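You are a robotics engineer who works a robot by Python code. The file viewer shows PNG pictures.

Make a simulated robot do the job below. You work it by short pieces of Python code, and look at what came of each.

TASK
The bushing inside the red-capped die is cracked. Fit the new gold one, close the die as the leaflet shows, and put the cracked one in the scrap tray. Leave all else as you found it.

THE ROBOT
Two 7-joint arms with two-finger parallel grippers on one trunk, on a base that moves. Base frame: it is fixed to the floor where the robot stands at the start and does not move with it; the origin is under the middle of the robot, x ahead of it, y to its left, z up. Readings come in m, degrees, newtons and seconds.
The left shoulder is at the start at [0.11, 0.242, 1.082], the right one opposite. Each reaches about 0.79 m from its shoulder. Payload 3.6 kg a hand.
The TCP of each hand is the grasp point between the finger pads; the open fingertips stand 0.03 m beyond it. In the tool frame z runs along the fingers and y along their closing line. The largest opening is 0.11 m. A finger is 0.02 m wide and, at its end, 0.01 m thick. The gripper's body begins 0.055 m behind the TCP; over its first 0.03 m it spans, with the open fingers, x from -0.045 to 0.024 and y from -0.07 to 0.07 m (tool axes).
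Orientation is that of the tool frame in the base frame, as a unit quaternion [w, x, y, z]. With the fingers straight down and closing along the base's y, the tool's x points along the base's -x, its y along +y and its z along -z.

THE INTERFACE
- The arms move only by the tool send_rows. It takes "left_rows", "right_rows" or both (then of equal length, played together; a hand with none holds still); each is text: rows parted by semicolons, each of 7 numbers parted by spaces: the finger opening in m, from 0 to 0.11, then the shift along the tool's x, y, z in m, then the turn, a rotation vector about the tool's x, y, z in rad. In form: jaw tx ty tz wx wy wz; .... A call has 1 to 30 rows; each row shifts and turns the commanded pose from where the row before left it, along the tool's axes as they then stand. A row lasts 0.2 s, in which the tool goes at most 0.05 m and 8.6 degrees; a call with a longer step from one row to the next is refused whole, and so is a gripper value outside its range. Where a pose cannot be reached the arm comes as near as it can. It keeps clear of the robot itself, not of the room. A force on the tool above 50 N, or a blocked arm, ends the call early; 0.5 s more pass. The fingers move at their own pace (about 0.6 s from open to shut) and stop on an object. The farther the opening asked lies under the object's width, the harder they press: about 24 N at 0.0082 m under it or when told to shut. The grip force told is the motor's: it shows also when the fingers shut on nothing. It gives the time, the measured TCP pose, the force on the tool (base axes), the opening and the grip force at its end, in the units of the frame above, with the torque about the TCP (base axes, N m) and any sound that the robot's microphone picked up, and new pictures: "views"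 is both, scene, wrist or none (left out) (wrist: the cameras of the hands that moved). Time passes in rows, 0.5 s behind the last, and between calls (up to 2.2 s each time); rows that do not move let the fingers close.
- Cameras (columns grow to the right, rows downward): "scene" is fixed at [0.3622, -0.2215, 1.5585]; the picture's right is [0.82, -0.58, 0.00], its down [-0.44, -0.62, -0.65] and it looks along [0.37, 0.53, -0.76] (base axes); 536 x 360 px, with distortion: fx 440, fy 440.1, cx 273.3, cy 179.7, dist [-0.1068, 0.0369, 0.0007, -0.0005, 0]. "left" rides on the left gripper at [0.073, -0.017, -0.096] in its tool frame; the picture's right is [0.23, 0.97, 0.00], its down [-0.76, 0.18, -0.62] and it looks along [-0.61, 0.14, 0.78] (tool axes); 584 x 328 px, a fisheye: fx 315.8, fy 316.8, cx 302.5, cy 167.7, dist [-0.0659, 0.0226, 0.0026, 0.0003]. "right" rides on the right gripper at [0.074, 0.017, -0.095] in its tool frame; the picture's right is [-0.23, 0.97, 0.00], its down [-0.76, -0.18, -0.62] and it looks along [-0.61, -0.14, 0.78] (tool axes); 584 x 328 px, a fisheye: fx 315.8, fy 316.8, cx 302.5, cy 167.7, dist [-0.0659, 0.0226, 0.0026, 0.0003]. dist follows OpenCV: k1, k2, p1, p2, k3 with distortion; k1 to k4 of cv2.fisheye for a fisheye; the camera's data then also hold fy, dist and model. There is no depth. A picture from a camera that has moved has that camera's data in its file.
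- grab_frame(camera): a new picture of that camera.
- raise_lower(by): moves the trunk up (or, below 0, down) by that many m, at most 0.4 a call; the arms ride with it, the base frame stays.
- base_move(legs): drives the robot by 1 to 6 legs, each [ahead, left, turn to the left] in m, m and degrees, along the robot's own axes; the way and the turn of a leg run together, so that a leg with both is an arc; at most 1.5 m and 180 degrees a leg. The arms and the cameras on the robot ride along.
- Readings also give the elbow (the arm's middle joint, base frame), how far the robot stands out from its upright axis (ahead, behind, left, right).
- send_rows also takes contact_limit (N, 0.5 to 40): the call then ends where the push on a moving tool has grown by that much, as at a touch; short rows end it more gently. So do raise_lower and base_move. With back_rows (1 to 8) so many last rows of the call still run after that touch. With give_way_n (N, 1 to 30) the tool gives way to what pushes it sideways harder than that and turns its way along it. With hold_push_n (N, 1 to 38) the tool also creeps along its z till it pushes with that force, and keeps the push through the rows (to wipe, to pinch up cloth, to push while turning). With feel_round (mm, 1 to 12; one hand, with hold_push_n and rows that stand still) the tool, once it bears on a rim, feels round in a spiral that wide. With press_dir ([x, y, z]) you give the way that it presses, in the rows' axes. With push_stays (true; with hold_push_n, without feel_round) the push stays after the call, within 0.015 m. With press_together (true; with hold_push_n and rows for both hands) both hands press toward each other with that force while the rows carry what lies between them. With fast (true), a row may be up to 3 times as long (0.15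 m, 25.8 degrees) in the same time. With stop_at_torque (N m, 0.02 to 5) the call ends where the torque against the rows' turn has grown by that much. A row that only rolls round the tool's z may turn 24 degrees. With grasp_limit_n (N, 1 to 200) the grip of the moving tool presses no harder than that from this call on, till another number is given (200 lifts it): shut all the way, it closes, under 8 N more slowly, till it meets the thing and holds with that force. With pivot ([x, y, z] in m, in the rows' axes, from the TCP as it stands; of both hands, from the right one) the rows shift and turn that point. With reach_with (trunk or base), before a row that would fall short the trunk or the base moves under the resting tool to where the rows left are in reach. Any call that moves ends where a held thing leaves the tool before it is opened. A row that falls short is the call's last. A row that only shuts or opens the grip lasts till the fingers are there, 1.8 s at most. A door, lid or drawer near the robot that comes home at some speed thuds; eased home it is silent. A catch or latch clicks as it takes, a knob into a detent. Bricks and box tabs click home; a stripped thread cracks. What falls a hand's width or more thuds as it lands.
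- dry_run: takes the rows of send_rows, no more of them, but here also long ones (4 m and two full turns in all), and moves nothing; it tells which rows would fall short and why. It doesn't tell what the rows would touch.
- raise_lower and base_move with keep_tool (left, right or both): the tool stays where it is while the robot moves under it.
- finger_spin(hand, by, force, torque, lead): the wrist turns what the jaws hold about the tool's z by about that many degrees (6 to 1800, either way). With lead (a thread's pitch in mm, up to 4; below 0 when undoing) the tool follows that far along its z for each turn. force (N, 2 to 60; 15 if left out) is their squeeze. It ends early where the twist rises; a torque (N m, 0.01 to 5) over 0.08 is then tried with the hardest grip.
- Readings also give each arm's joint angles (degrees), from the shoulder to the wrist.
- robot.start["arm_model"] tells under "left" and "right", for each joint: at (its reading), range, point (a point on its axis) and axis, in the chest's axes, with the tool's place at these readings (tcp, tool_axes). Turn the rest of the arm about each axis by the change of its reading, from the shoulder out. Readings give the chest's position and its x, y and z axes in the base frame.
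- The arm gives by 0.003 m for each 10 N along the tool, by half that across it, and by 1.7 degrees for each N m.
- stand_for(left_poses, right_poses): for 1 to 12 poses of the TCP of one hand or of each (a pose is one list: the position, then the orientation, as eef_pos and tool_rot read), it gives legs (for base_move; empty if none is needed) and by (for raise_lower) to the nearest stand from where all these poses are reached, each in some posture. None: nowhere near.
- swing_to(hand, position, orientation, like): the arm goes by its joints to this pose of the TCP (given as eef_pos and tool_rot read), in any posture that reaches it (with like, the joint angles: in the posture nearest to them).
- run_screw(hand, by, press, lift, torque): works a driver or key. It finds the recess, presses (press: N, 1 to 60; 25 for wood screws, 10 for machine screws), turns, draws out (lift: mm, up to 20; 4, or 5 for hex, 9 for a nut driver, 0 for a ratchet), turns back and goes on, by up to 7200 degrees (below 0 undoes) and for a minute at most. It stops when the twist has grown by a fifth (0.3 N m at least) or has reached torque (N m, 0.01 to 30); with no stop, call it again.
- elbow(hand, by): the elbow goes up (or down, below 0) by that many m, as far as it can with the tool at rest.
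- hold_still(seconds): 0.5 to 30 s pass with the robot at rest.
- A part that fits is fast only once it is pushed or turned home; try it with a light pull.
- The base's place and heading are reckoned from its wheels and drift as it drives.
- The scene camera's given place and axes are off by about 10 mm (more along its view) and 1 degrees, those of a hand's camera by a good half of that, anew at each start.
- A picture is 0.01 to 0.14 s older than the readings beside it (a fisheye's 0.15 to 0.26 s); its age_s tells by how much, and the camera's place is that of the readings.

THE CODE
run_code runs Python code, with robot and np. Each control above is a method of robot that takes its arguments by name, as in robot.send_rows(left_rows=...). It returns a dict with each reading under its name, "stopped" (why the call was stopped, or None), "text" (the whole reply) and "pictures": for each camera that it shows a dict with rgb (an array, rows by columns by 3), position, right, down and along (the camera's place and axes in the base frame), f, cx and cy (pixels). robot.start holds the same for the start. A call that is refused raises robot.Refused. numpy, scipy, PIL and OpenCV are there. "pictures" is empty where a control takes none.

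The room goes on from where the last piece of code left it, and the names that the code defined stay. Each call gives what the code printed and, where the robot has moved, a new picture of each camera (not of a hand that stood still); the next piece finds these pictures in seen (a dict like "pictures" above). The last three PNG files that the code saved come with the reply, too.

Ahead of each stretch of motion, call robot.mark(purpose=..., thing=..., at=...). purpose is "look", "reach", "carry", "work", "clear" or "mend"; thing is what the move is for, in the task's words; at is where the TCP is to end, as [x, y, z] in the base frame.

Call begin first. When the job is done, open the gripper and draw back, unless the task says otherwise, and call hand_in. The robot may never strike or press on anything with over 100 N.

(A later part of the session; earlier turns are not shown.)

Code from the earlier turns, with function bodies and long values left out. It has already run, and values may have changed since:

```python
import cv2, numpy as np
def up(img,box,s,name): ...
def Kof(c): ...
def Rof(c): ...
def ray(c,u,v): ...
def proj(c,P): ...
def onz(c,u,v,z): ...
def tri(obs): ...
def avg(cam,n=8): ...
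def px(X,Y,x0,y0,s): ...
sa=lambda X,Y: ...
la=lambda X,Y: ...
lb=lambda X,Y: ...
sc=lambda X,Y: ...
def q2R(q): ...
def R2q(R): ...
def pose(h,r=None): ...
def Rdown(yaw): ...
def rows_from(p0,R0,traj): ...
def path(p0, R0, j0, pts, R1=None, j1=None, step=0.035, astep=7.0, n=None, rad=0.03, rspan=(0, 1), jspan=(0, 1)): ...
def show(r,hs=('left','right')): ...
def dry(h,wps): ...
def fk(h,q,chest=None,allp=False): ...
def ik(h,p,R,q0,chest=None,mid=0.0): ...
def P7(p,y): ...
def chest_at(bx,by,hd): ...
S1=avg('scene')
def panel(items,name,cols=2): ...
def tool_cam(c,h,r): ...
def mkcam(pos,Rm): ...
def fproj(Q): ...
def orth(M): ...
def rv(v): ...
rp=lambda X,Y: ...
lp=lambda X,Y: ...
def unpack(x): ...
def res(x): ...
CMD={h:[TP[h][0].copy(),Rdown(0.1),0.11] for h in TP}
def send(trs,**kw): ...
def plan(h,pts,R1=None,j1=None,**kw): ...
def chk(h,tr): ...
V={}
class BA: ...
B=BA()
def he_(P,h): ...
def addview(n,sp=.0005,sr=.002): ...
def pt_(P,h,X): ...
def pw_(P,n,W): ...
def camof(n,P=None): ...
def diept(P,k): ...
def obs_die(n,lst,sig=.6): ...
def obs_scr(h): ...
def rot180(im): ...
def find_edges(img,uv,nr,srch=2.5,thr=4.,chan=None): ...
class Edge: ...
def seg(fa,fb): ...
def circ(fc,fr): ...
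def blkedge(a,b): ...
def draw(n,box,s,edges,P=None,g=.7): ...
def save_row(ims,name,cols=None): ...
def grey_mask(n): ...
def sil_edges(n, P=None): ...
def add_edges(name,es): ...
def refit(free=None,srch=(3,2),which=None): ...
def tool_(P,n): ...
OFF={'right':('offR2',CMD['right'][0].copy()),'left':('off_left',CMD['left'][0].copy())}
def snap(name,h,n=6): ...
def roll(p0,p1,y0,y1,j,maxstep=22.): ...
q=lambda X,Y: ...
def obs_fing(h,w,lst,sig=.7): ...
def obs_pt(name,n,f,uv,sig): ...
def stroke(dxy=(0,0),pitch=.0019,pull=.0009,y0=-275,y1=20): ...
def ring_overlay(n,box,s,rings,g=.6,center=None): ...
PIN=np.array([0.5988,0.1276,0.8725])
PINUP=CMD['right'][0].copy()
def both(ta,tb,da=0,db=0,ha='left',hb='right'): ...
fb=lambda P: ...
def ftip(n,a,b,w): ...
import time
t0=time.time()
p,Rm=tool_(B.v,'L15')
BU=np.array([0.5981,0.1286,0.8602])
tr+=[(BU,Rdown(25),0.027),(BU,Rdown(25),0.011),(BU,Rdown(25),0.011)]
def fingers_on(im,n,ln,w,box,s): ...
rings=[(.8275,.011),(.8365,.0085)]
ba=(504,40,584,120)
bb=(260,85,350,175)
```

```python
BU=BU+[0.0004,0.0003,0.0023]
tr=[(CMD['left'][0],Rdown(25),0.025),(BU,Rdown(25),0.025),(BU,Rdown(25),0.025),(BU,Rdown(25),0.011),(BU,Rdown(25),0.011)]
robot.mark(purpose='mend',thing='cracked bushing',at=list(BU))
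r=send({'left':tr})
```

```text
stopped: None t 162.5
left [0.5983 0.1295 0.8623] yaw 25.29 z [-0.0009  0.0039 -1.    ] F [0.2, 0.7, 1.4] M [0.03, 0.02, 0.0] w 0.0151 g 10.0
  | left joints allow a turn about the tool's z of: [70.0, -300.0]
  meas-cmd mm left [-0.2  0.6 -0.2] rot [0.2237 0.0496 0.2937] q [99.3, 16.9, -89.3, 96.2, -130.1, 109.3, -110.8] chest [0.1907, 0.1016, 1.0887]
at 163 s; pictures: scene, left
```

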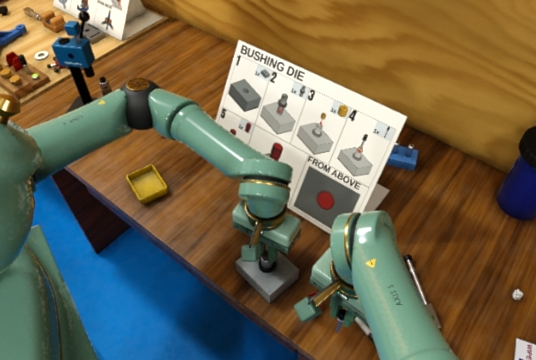

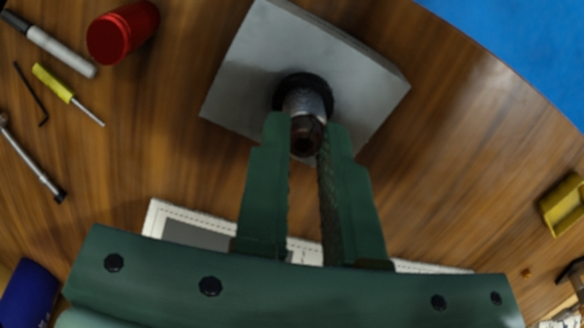

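```python
snap('R17','right',10);snap('L17','left',12)
tr=plan('left',[BU+[0,0,0.022]],step=0.006)
robot.mark(purpose='work',thing='cracked bushing',at=list(tr[-1][0]))
r=send({'left':tr},contact_limit=6)
```

```text
stopped: None t 163.9
left [0.5978 0.1286 0.885 ] yaw 25.18 z [-0.0009  0.0039 -1.    ] F [0.0, 0.0, -0.9] M [-0.03, 0.02, -0.03] w 0.0151 g 9.5
  | left joints allow a turn about the tool's z of: [70.0, -300.0]
  meas-cmd mm left [-0.7 -0.3  0.5] rot [0.2237 0.0496 0.1819] q [101.9, 17.0, -88.5, 96.5, -128.4, 111.0, -111.5] chest [0.1908, 0.1016, 1.0886]
at 164 s; pictures: scene, left
```

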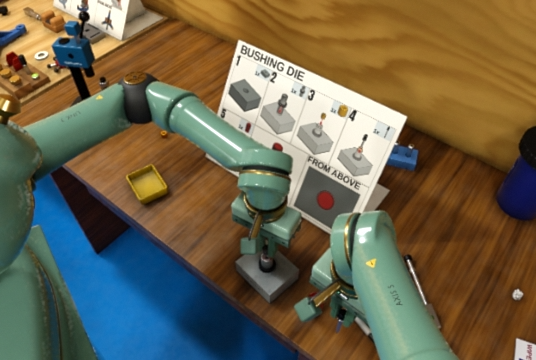

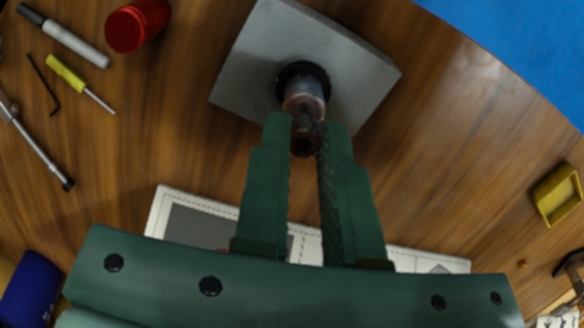

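```python
snap('R18','right',12);snap('L18','left',12)
for n in ('R17','R18'): addview(n,.0006,.0015);B.v['dv_'+n]=B.v['dv_R15'].copy()
for n in ('L17','L18'): addview(n,.0006,.002)
for n in ('R18','L17','L18'):
    es=sil_edges(n);add_edges('blk'+n,es)
    for sr in (3,2):
        for e in es: e.find(B.v,sr)
        B.solve(['dv_'+n])
    print(n,tool_(B.v,n)[0],B.v['dv_'+n]*1e3)
rings=[(.828,.011),(.828,.0083),(.8585,.008),(.8425,.008)]
ba=(504,40,584,120);bb=(260,80,350,170)
save_row([ring_overlay('R18',ba,11,rings,.6),ring_overlay('L18',bb,10,rings,.5)],'a.png')
panel([(V['L14']['f32'],(365,0,485,160),6,.7),(V['L18']['f32'],(500,150,584,290),7,.7)],'b.png',2)
```

```text
R18 [ 0.6125 -0.0651  0.9243] [ 0.3589 -0.4443 -0.0457 -0.2487 -0.3966 -0.5477]
L17 [0.5985 0.1277 0.8626] [-0.1165 -0.7788  0.248  -0.3327  0.35   -0.0764]
L18 [0.5984 0.1272 0.883 ] [-0.21   -1.2705 -1.3379 -0.6968  0.179  -0.5054]
at 164 s; pictures: a.png, b.png
```

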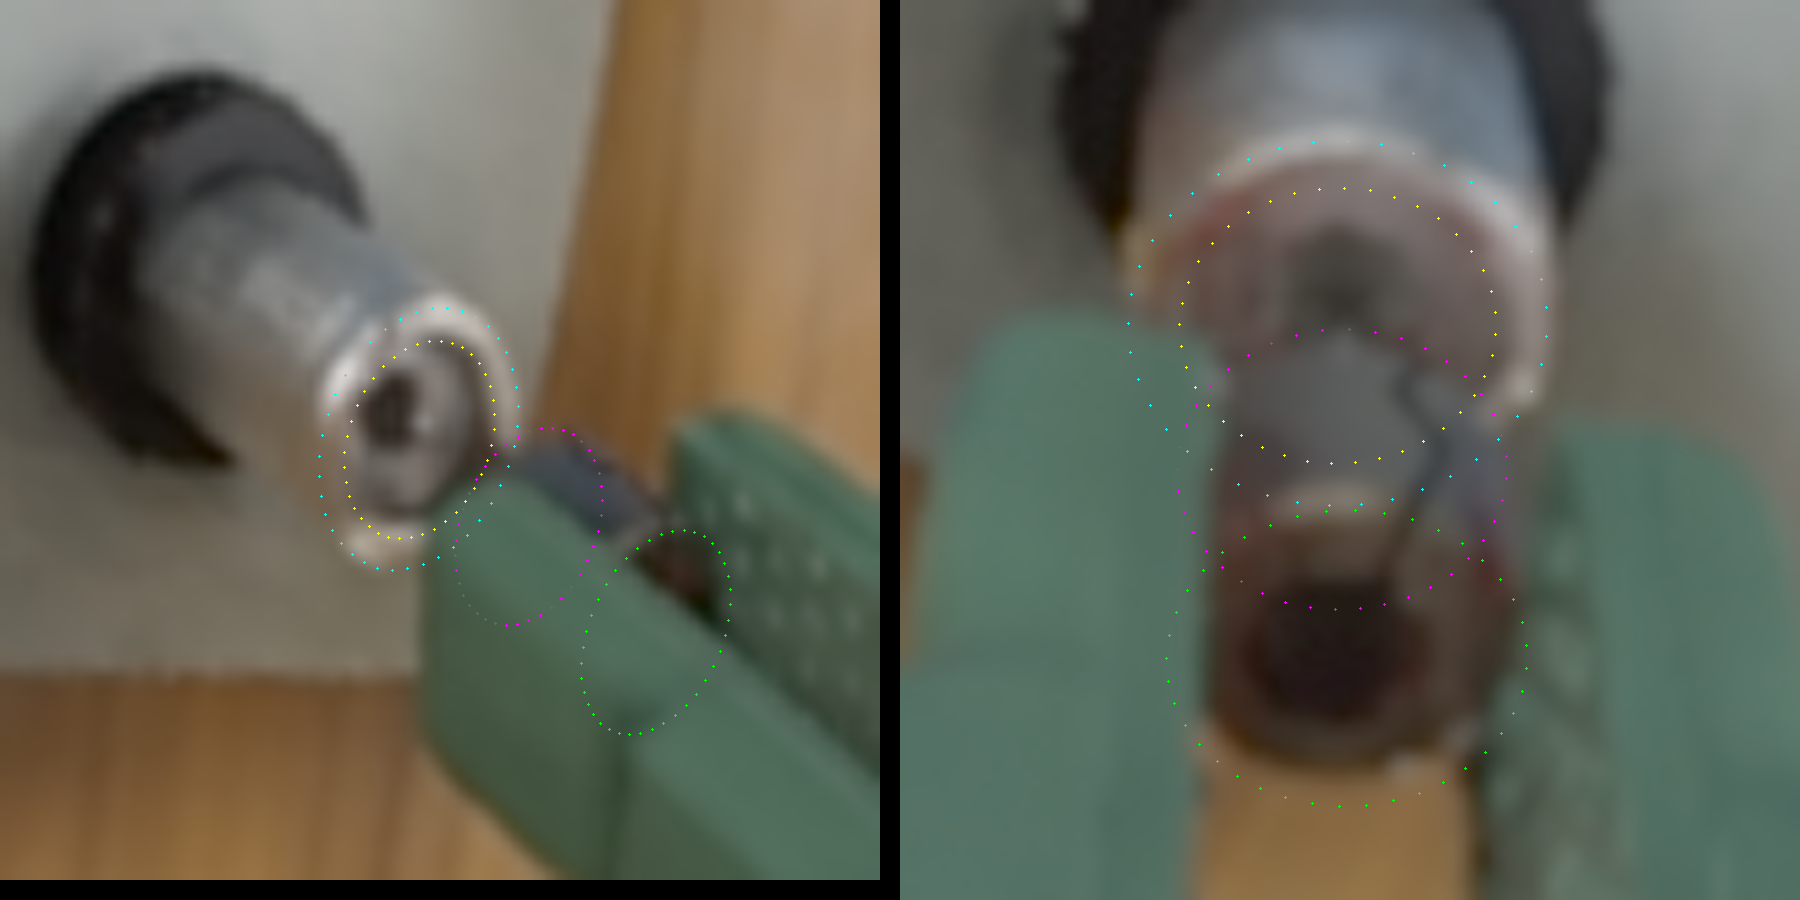

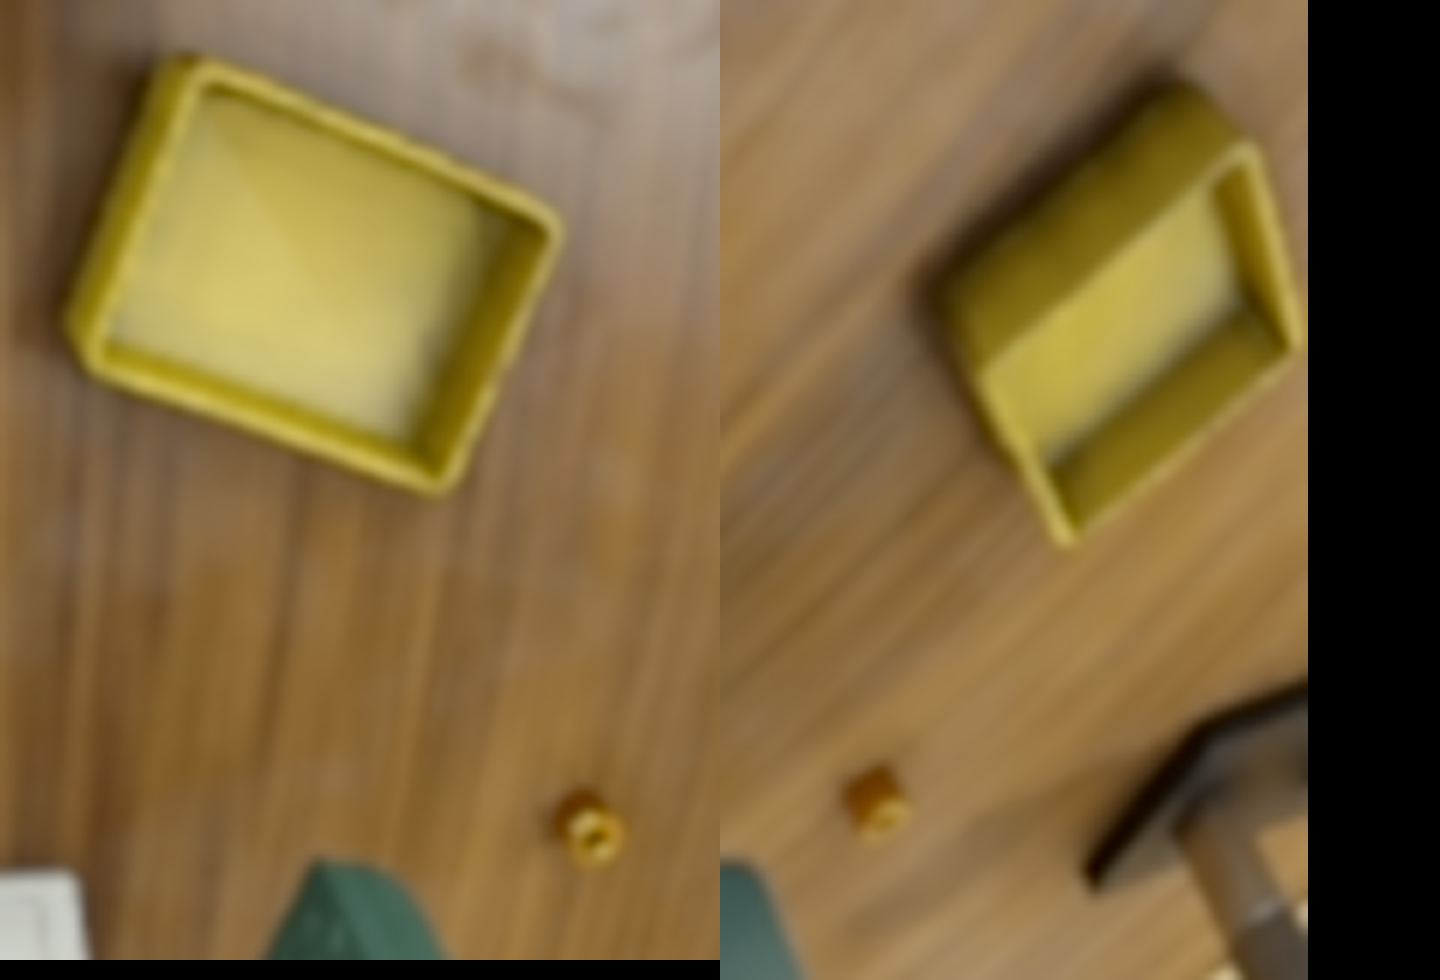

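```python
c1=camof('L14');c2=camof('L18')
a=lambda X,Y:(c1,)+px(X,Y,365,0,6);b=lambda X,Y:(c2,)+px(X-720,Y,500,150,7)
cs=[tri([a(200,72),b(1248,150)]),tri([a(556,222),b(1295,348)]),tri([a(440,485),b(1066,540)]),tri([a(93,365),b(985,380)])]
for x in cs: print(x)
TRAY=np.mean([x[0] for x in cs],0);print('tray',TRAY)
G=tri([a(594,837),b(886,818)]);print('gold',G)
print('press corner',onz(*b(1092,888),.755),onz(*b(1200,735),.755))
GOLD=G[0]
tr=plan('left',[[0.59,0.16,0.895],[TRAY[0],TRAY[1],0.875],[TRAY[0],TRAY[1],0.805]],Rdown(55),step=0.038,rad=0.05)
print(len(tr),chk('left',tr+[(np.array([GOLD[0],GOLD[1],.84]),Rdown(65),.03),(np.array([GOLD[0],GOLD[1],.79]),Rdown(65),.03)]))
```

```text
(array([0.4632, 0.4437, 0.7733]), [array([-0. , -0.1]), array([-0.1,  0.1])])
(array([0.4647, 0.5304, 0.7711]), [array([-0.,  0.]), array([ 0., -0.])])
(array([0.5311, 0.5294, 0.7706]), [array([-0. ,  0.2]), array([ 0.1, -0.1])])
(array([0.5297, 0.4434, 0.7724]), [array([-0. ,  0.3]), array([ 0.1, -0.2])])
tray [0.4972 0.4867 0.7718]
gold (array([0.6069, 0.6222, 0.763 ]), [array([ 0. , -0.2]), array([-0.1,  0.2])])
press corner [0.5762 0.8192 0.755 ] [0.5213 0.7519 0.755 ]
15 every row is in reach
at 164 s; pictures: scene
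```

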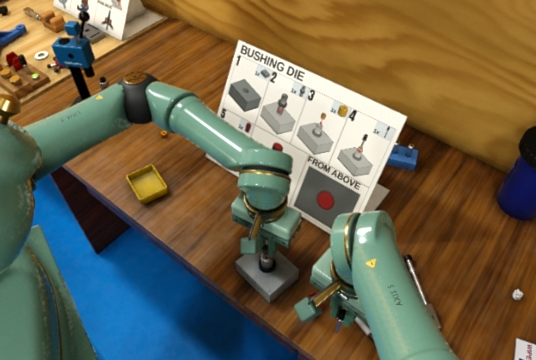

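```python
for u,v in ((92,62),(55,45),(84,16),(80,100)):
    print((u,v),[np.round(onz(S1,u,v,z)[:2],3).tolist() for z in (.78,.85,.9,.95,1.0,1.05)])
tr=plan('left',[[0.59,0.16,0.895],[TRAY[0],TRAY[1],0.875],[TRAY[0],TRAY[1],0.800]],Rdown(55),step=0.038,rad=0.05)
robot.mark(purpose='carry',thing='cracked bushing',at=[TRAY[0],TRAY[1],0.793])
r=send({'left':tr})
p=CMD['left'][0].copy()
r=send({'left':[(p-[0,0,0.002*k],Rdown(55),0.011) for k in range(1,7)]},contact_limit=2.5)
```

```text
(92, 62) [[0.563, 1.027], [0.545, 0.915], [0.532, 0.835], [0.519, 0.755], [0.506, 0.675], [0.493, 0.594]]
(55, 45) [[0.495, 1.199], [0.483, 1.072], [0.475, 0.98], [0.466, 0.889], [0.458, 0.798], [0.449, 0.707]]
(84, 16) [[0.637, 1.323], [0.612, 1.184], [0.594, 1.085], [0.577, 0.986], [0.559, 0.887], [0.541, 0.787]]
(80, 100) [[0.47, 0.868], [0.461, 0.77], [0.454, 0.7], [0.447, 0.63], [0.44, 0.56], [0.433, 0.49]]
stopped: None t 167.3
left [0.4958 0.487  0.7998] yaw 54.77 z [-0.0062 -0.001  -1.    ] F [1.0, 1.0, -0.1] M [-0.03, 0.02, 0.01] w 0.0151 g 10.1
  | left joints allow a turn about the tool's z of: [60.0, -280.0]
  meas-cmd mm left [-1.3804  0.26   -0.2   ] rot [-0.0571  0.3578 -0.2301] q [85.5, 83.6, -89.4, 123.8, -128.9, 91.1, -110.7] chest [0.1901, 0.1015, 1.0901]
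stopped: stopped in row 4 (left hand): the force on the tool changed by as much as was asked; the commanded pose now lies on the row's line, as far along as the tool got t 168.6
left [0.4959 0.4869 0.7955] yaw 54.77 z [-0.0018 -0.0009 -1.    ] F [-0.1, 0.1, 0.5] M [-0.01, -0.02, -0.02] w 0.0151 g 10.3
  | left joints allow a turn about the tool's z of: [60.0, -280.0]
  | stopped in row 4 (left hand): the force on the tool changed by as much as was asked; the commanded pose now lies on the row's line, as far along as the tool got
  meas-cmd mm left [-1.2804  0.16    7.5   ] rot [-0.0529  0.1016 -0.2301] q [84.8, 83.4, -89.6, 123.5, -129.2, 90.0, -110.0] chest [0.1901, 0.1014, 1.0901]
at 169 s; pictures: scene, left
```

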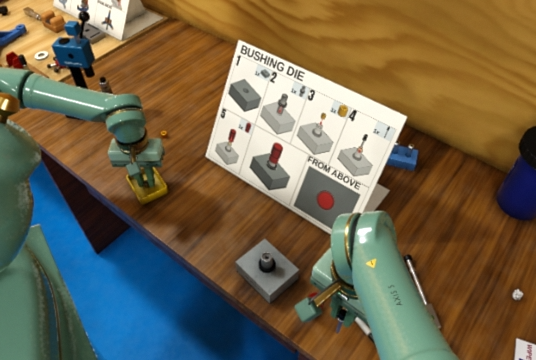

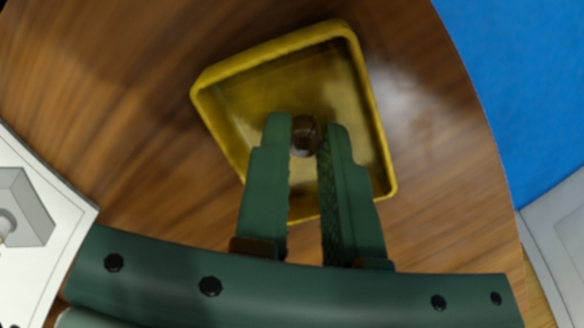

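```python
CMD['left'][0]=np.array([TRAY[0],TRAY[1],0.7955])
OFF['left']=('offL2',CMD['left'][0].copy());B.add('offL2',[0,-.001,0,0,0,0],[.0012]*3+[.003]*3)
p,R,_=CMD['left']
robot.mark(purpose='clear',thing='cracked bushing',at=[TRAY[0],TRAY[1],0.84])
tr=[(p,R,0.026)]+path(p,R,0.026,[[TRAY[0],TRAY[1],0.845],[GOLD[0],GOLD[1],0.84],[GOLD[0],GOLD[1],0.815]],Rdown(65),0.032,step=0.03,rad=0.025,rspan=(.15,.9),jspan=(.3,.8))
print(len(tr),chk('left',tr))
robot.mark(purpose='reach',thing='new gold bushing',at=[GOLD[0],GOLD[1],0.79])
r=send({'left':tr})
```

```text
12 every row is in reach
stopped: None t 171.6
left [0.6056 0.6233 0.8133] yaw 65.19 z [-0.0084 -0.0054 -1.    ] F [-0.8, 0.9, 0.5] M [0.0, -0.01, 0.02] w 0.0318 g 0.0
  | left joints allow a turn about the tool's z of: [40.0, -310.0]
  meas-cmd mm left [-1.2733  1.086  -1.7   ] rot [-0.3077  0.4829  0.1883] q [87.6, 73.4, -83.2, 81.5, -122.3, 96.5, -136.2] chest [0.1903, 0.1016, 1.0901]
at 172 s; pictures: scene, left
```

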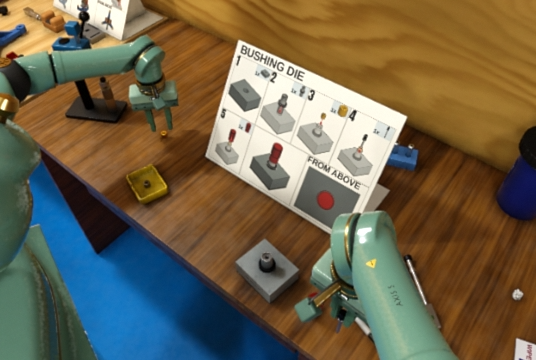

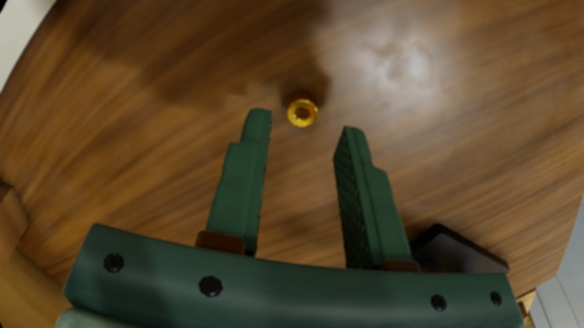

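```python
snap('L19','left',12);addview('L19',.0006,.002)
panel([(V['L19']['f32'],(280,85,330,140),16,.7),(V['L15']['f32'],(280,85,330,140),16,.5)],'a.png',2)
panel([(V['L17']['f32'],(280,110,330,165),16,.45),(V['L18']['f32'],(280,110,330,165),16,.45)],'b.png',2)
```

```text
at 172 s; pictures: a.png, b.png
```

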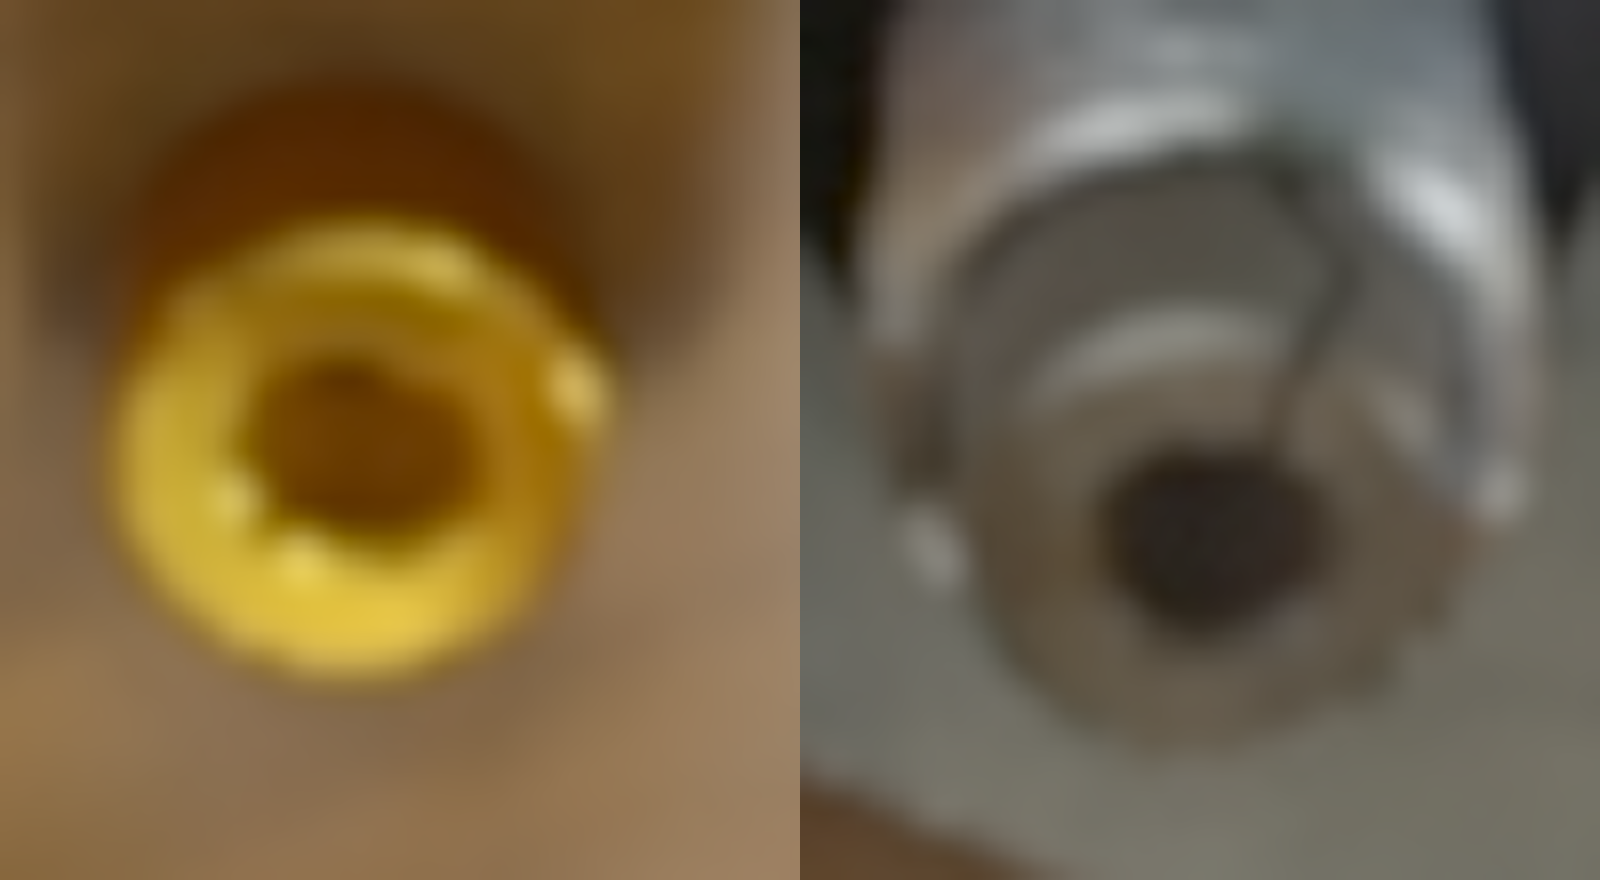

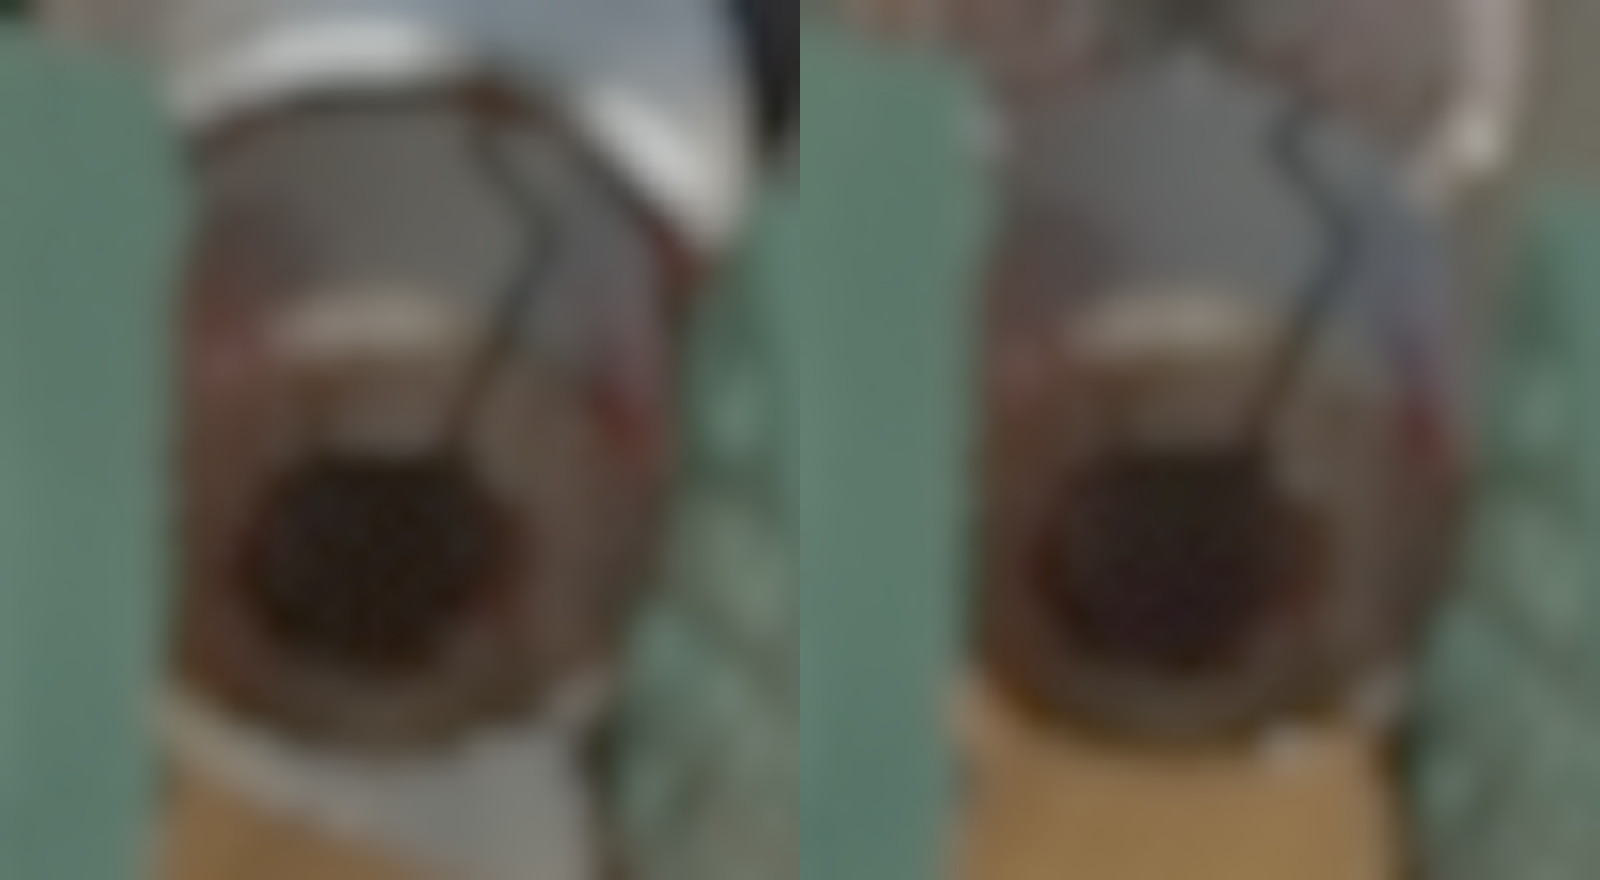

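```python
def toolray(h,u,v,z):
    t,Rm=he_(B.v,h);c=mkcam(t,Rm);d=ray(c,u,v);return t+d*(z-t[2])/d[2]
old=toolray('left',*px(378,560,280,110,16),.0261);print('old in tool',old*1e3)
print('L15',toolray('left',*px(1212-800,540,280,85,16),.0478)*1e3)
for z in (.046,.0485,.051): print(z,toolray('left',*px(355,460,280,85,16),z)*1e3,'dia',np.linalg.norm(toolray('left',*px(108,450,280,85,16),z+.001)-toolray('left',*px(605,450,280,85,16),z+.001)))
# triangulation with the earlier far views
print(tri([(camof('L19'),)+px(355,460,280,85,16),(c1,)+px(594,837,365,0,6),(c2,)+px(886-720,818,500,150,7)]),tool_(B.v,'L19')[0])
# height from the near foot and the near top edge
for z in (.0485,):
    top=toolray('left',*px(355,460,280,85,16),z)
    for hh in (.012,.014,.016):
        u=pt_(B.v,'left',top+[.0078,0,hh])[0];print(hh,(u-[280,85]+.5)*16-.5)
```

```text
old in tool [-0.9534  0.2327 26.1   ]
L15 [ 0.3269  1.3197 47.8   ]
0.046 [ 3.721  -1.3442 46.    ] dia 0.01540690064365683
0.0485 [ 2.3648 -1.     48.5   ] dia 0.01568778048808208
0.051 [ 1.0086 -0.6557 51.    ] dia 0.015968660332507337
(array([0.6068, 0.6209, 0.7636]), [array([0.9, 1. ]), array([-0.4, -0.3]), array([-0.1,  0.2])]) [0.6069 0.6212 0.815 ]
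0.012 [406.5414  81.7672]
0.014 [405.4419  56.6361]
0.016 [404.3646  32.0547]
at 172 s; pictures: none, as the robot has not moved
```

```python
p,R,_=CMD['left']
GP=p+R.apply([.0015,-.00095,.0232]);print(GP)
tr=plan('left',[GP],Rdown(65),0.024,step=0.009)
tr+=[(GP,Rdown(65),0.024),(GP,Rdown(65),0.010),(GP,Rdown(65),0.010)]
robot.mark(purpose='reach',thing='new gold bushing',at=list(GP))
r=send({'left':tr})
```

```text
[0.6071 0.6205 0.7918]
stopped: None t 173.7
left [0.6065 0.6212 0.7914] yaw 65.09 z [-0.0006 -0.0028 -1.    ] F [0.5, 0.5, -0.2] M [0.04, -0.02, 0.01] w 0.015 g 13.5
  | left joints allow a turn about the tool's z of: [40.0, -310.0]
  meas-cmd mm left [-0.6003  0.7469 -0.4   ] rot [-0.1582  0.0351  0.0918] q [84.5, 72.7, -83.2, 81.0, -121.3, 92.1, -134.1] chest [0.1902, 0.1016, 1.0901]
at 174 s; pictures: scene, left
```

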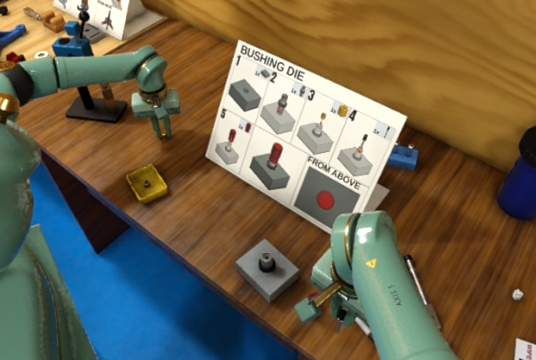

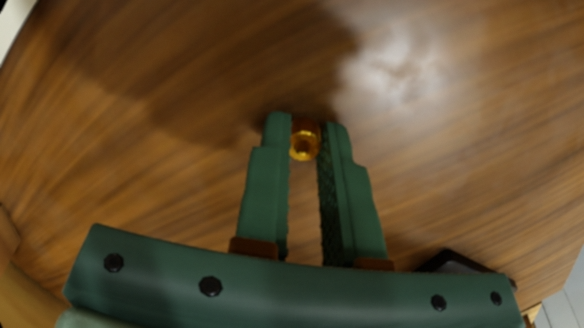

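```python
snap('L20','left',10)
tr=plan('left',[GP+[0,0,0.06],[0.575,0.44,0.895],[0.5985,0.1289,0.905],[0.5985,0.1289,0.876]],Rdown(25),step=0.036,rad=0.04,rspan=(.08,.85))
print(len(tr),chk('left',tr));print(np.array([t[0] for t in tr[-6:]]))
robot.mark(purpose='carry',thing='new gold bushing',at=[0.5985,0.1289,0.8625])
r=send({'left':tr})
```

```text
21 every row is in reach
[[0.593  0.2023 0.9026]
 [0.5955 0.1686 0.9037]
 [0.5975 0.1425 0.902 ]
 [0.5985 0.129  0.891 ]
 [0.5985 0.1289 0.8798]
 [0.5985 0.1289 0.876 ]]
stopped: None t 178.2
left [0.5975 0.1297 0.8755] yaw 25.07 z [ 0.0024 -0.0015 -1.    ] F [-0.5, 0.4, -0.4] M [0.01, 0.01, -0.01] w 0.015 g 13.8
  | left joints allow a turn about the tool's z of: [70.0, -300.0]
  meas-cmd mm left [-1.   0.8 -0.5] rot [-0.0871 -0.1367  0.07  ] q [98.3, 16.9, -86.3, 96.6, -132.8, 113.1, -112.7] chest [0.1904, 0.1017, 1.0902]
at 178 s; pictures: scene, left
```

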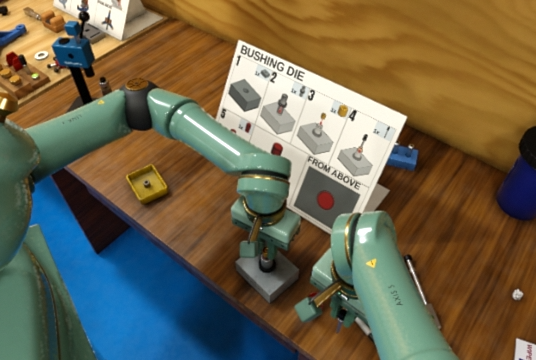

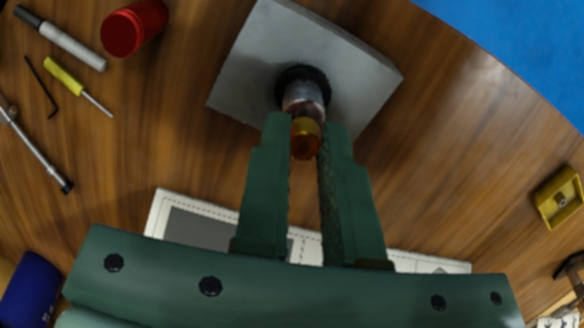

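```python
snap('R21','right',12);snap('L21','left',12)
addview('R21',.0006,.0015);B.v['dv_R21']=B.v['dv_R18'].copy();addview('L21',.001,.002)
for n in ('R21','L21'):
    es=sil_edges(n);add_edges('blk'+n,es)
    for sr in (3,2,1.5):
        for e in es: e.find(B.v,sr)
        B.solve(['dv_'+n])
    print(n,tool_(B.v,n)[0],B.v['dv_'+n]*1e3)
for n in ('L17','L18','L21'):
    p,Rm=tool_(B.v,n);print(n,'axis in tool',Rm.T@(np.r_[B.v['die'][:2],.828]-p)*1e3)
panel([(V[n]['f32'],(280,100,330,165),12,.5) for n in ('L20','L21','L18')],'a.png',3)
rings=[(.828,.011),(.828,.0083),(.8495,.0078),(.8365,.0078)]
ba=(514,50,574,110)
save_row([ring_overlay('R21',ba,15,rings,.6),ring_overlay('R21',ba,15,[],.6)],'b.png')
```

```text
R21 [ 0.6126 -0.0656  0.9242] [ 0.4268 -0.8903 -0.1962 -0.7986 -0.3431 -0.707 ]
L21 [0.5978 0.1269 0.8778] [-0.6936 -0.9546  1.761   0.0849  0.3814 -0.0545]
L17 axis in tool [-0.1436  0.152  34.5652]
L18 axis in tool [-0.4448  0.5835 54.9789]
L21 axis in tool [-1.0893  0.4699 49.7608]
at 178 s; pictures: a.png, b.png
```

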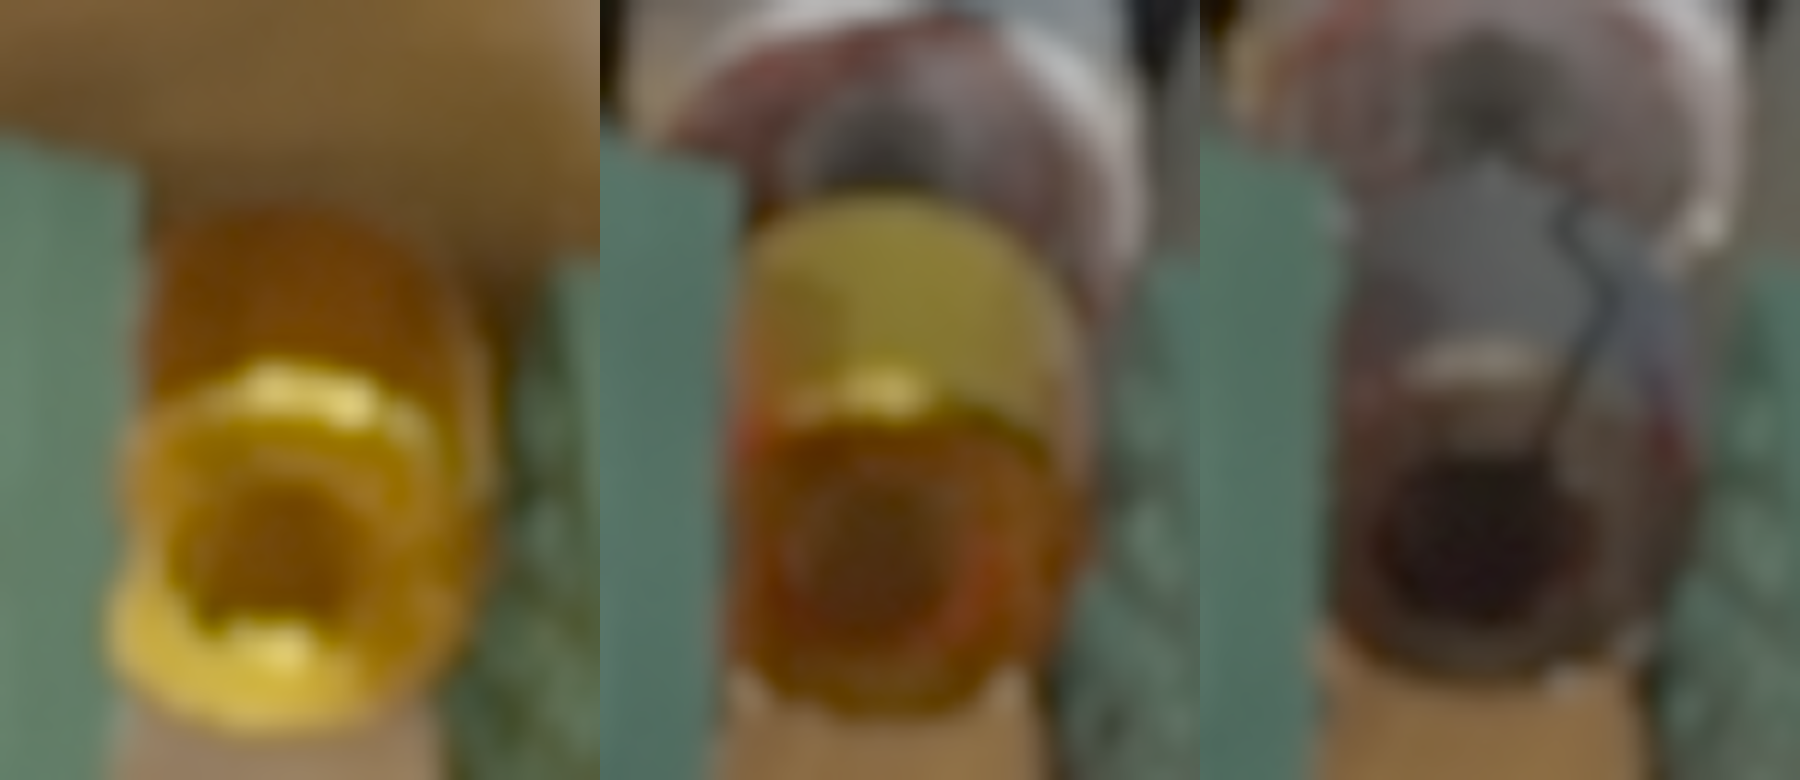

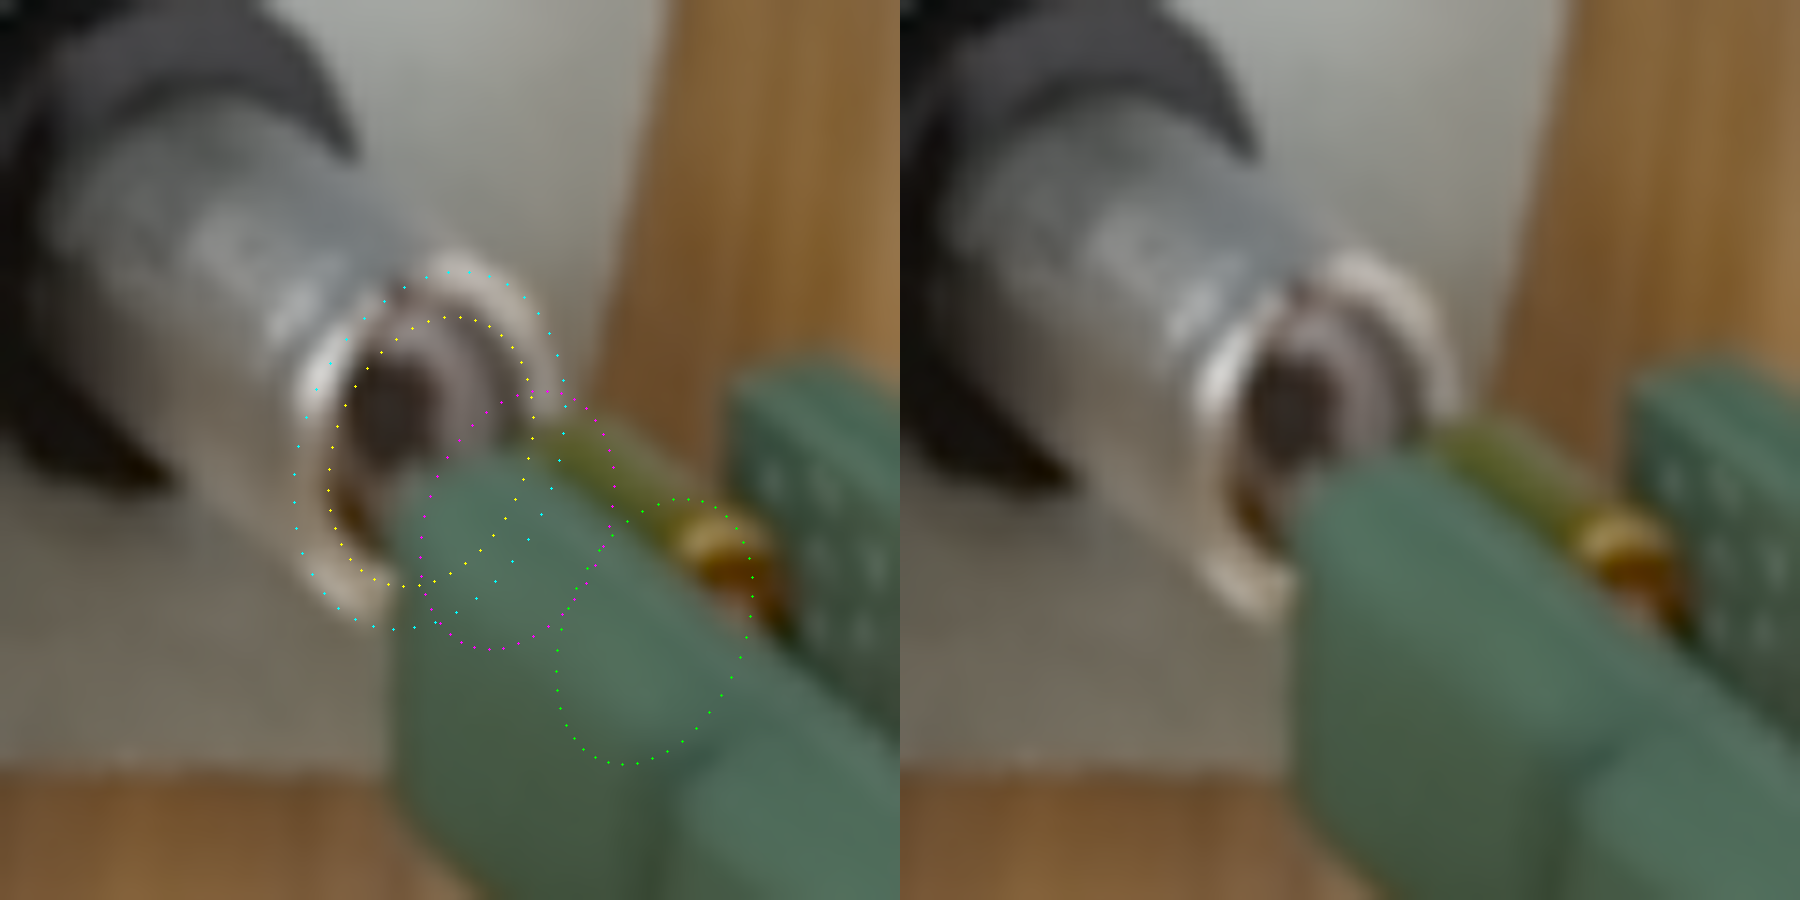

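```python
p,R,_=CMD['left']
p1=p+R.apply([0.0001,0.0002,0])
zs=[.873,.870,.868,.866,.864,.8625,.861,.8595,.858]
tr=[(np.r_[p1[:2],z],R,0.010) for z in zs]
robot.mark(purpose='carry',thing='new gold bushing',at=[p1[0],p1[1],0.862])
r=send({'left':tr},contact_limit=3)
```

```text
stopped: stopped in row 7 (left hand): the force on the tool changed by as much as was asked; the commanded pose now lies on the row's line, as far along as the tool got t 180.2
left [0.5971 0.1291 0.8634] yaw 25.07 z [ 0.0024 -0.0015 -1.    ] F [0.3, 0.3, -0.1] M [-0.01, 0.03, -0.02] w 0.015 g 14.1
  | left joints allow a turn about the tool's z of: [70.0, -300.0]
  | stopped in row 7 (left hand): the force on the tool changed by as much as was asked; the commanded pose now lies on the row's line, as far along as the tool got
  meas-cmd mm left [-1.2248  0.061   5.4   ] rot [-0.0871 -0.1367  0.07  ] q [97.0, 17.1, -87.0, 96.5, -133.4, 111.6, -112.2] chest [0.1903, 0.1017, 1.0902]
at 180 s; pictures: scene, left
```

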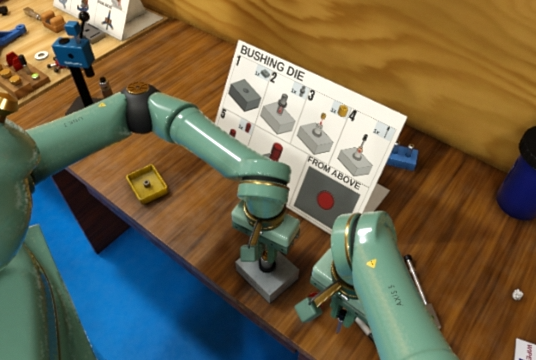

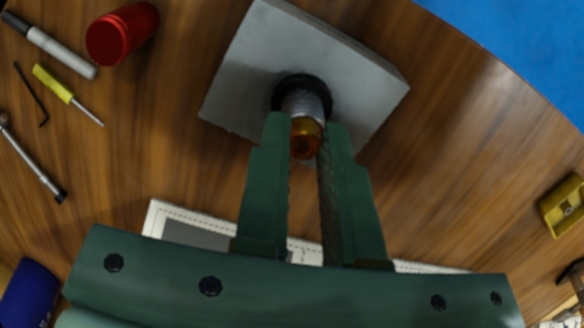

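```python
CMD['left'][0]=np.r_[p1[:2],0.863]
OFF['left']=('offL3',CMD['left'][0].copy());B.add('offL3',[0,-.001,0,0,0,0],[.0012]*3+[.003]*3)
snap('R22','right',12);snap('L22','left',12)
panel([(V['L17']['f32'],(275,90,335,165),8,.5),(V['L22']['f32'],(275,90,335,165),8,.5),(V['R17']['f32'],(514,50,574,110),8,.6),(V['R22']['f32'],(514,50,574,110),8,.6)],'a.png',4)
```

```text
at 180 s; pictures: a.png
```

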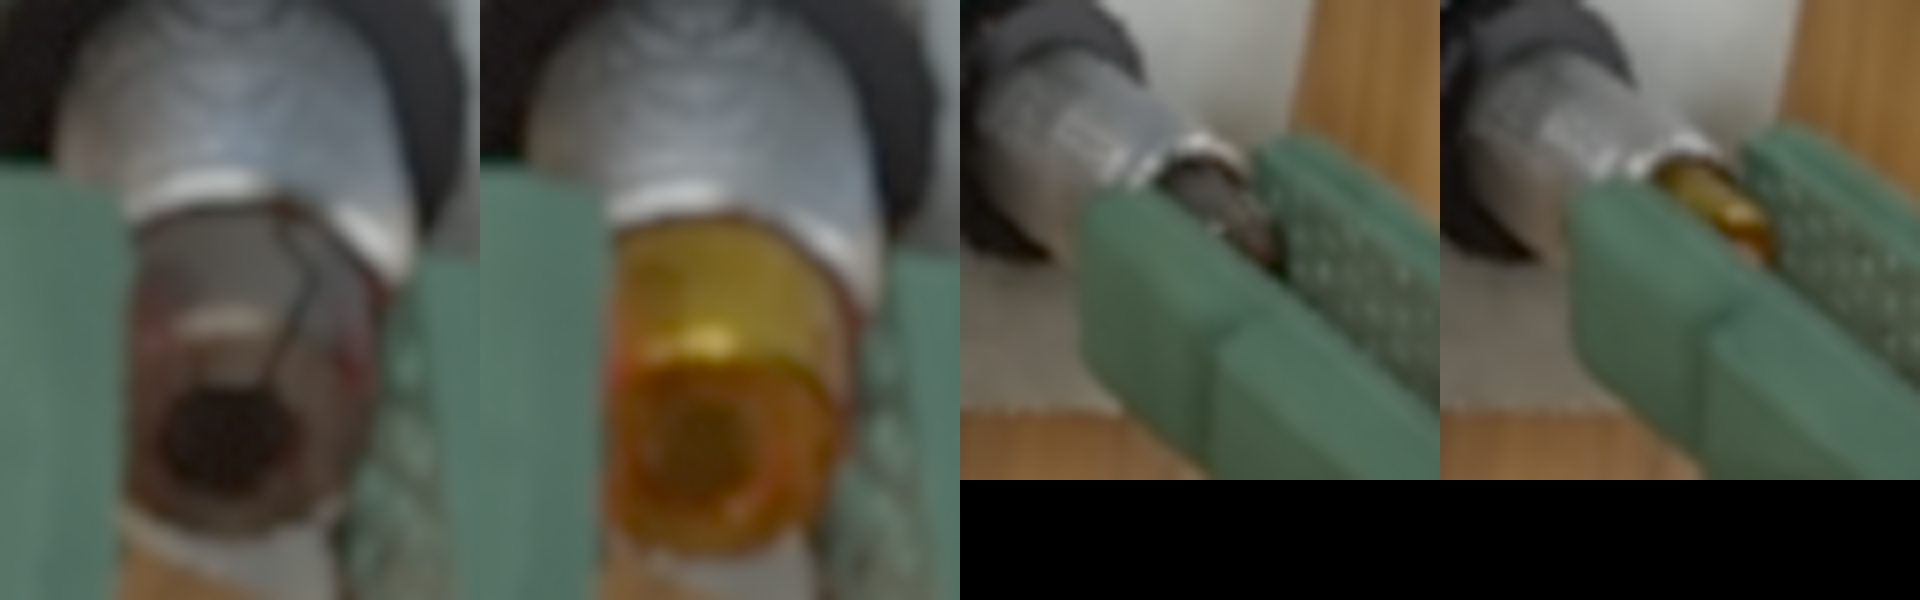

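```python
p,R,_=CMD['left']
trl=[(p,R,0.028)]+path(p,R,0.028,[p+[0,0,0.045],[0.53,0.335,0.93]],Rdown(2),0.03,step=0.032,rad=0.025,rspan=(.15,1))
trr=plan('right',[PINUP+[0,-0.03,0.022],PINUP+[0,0,0.018],PINUP+[0,0,0.004]],Rdown(8),step=0.028,rad=0.015)
T=both(trl,trr,db=6)
print(len(T['left']),robot.dry_run(left_rows=rows_from(*CMD['left'][:2],T['left']),right_rows=rows_from(*CMD['right'][:2],T['right']))['text'])
print(np.array([np.r_[a[0],b[0]] for a,b in zip(T['left'],T['right'])]))
```

```text
16 every row is in reach
[[ 0.5983  0.129   0.863   0.612  -0.065   0.925 ]
 [ 0.5983  0.129   0.8691  0.612  -0.065   0.925 ]
 [ 0.5983  0.1291  0.8874  0.612  -0.065   0.925 ]
 [ 0.593   0.145   0.909   0.612  -0.065   0.925 ]
 [ 0.5838  0.1727  0.9127  0.612  -0.065   0.925 ]
 [ 0.5746  0.2006  0.9156  0.612  -0.065   0.925 ]
 [ 0.5654  0.2284  0.9186  0.6115 -0.0591  0.9261]
 [ 0.5561  0.2563  0.9216  0.6101 -0.0414  0.9296]
 [ 0.5469  0.2841  0.9246  0.608  -0.0155  0.9346]
 [ 0.5376  0.312   0.9275  0.6059  0.0104  0.9396]
 [ 0.5319  0.3292  0.9294  0.6038  0.0363  0.9446]
 [ 0.53    0.335   0.93    0.6017  0.0622  0.9496]
 [ 0.53    0.335   0.93    0.5996  0.0881  0.9545]
 [ 0.53    0.335   0.93    0.5988  0.1145  0.9542]
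 [ 0.53    0.335   0.93    0.5988  0.1276  0.9445]
 [ 0.53    0.335   0.93    0.5988  0.1276  0.9385]]
at 180 s; pictures: scene
```

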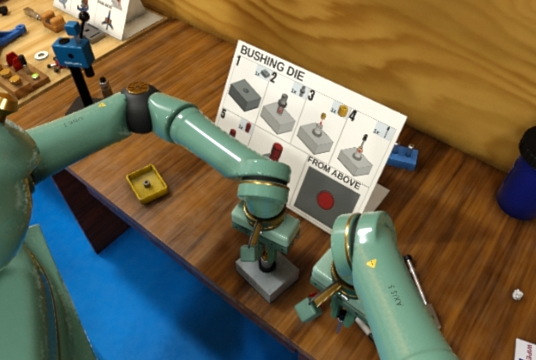

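```python
T={h:[T[h][0]]+T[h] for h in T}
robot.mark(purpose='carry',thing='pin of the die',at=list(PIN))
r=send(T)
```

```text
stopped: None t 184.3
left [0.5278 0.3354 0.9288] yaw 2.18 z [ 0.002  0.002 -1.   ] F [-0.7, 0.8, 0.3] M [0.03, 0.02, 0.02] w 0.0297 g 0.1
right [0.5985 0.1291 0.9366] yaw 8.15 z [-0.0019 -0.0021 -1.    ] F [-0.8, 0.1, 0.2] M [-0.02, 0.0, 0.04] w 0.0136 g 24.3
  | left joints allow a turn about the tool's z of: [30.0, -350.0]
  | right joints allow a turn about the tool's z of: [310.0, -30.0]
  meas-cmd mm left [-2.2  0.4 -1.2] rot [ 0.1166 -0.1126  0.177 ] q [108.3, 58.0, -87.8, 127.0, -122.6, 113.9, -146.4] chest [0.1901, 0.1019, 1.0906]
  meas-cmd mm right [-0.3  1.5 -1.9] rot [-0.1224  0.1064  0.1467] q [125.0, 4.7, -108.6, 87.0, -94.2, 90.1, -138.7] chest [0.1901, 0.1019, 1.0906]
at 184 s; pictures: scene, right, left
```

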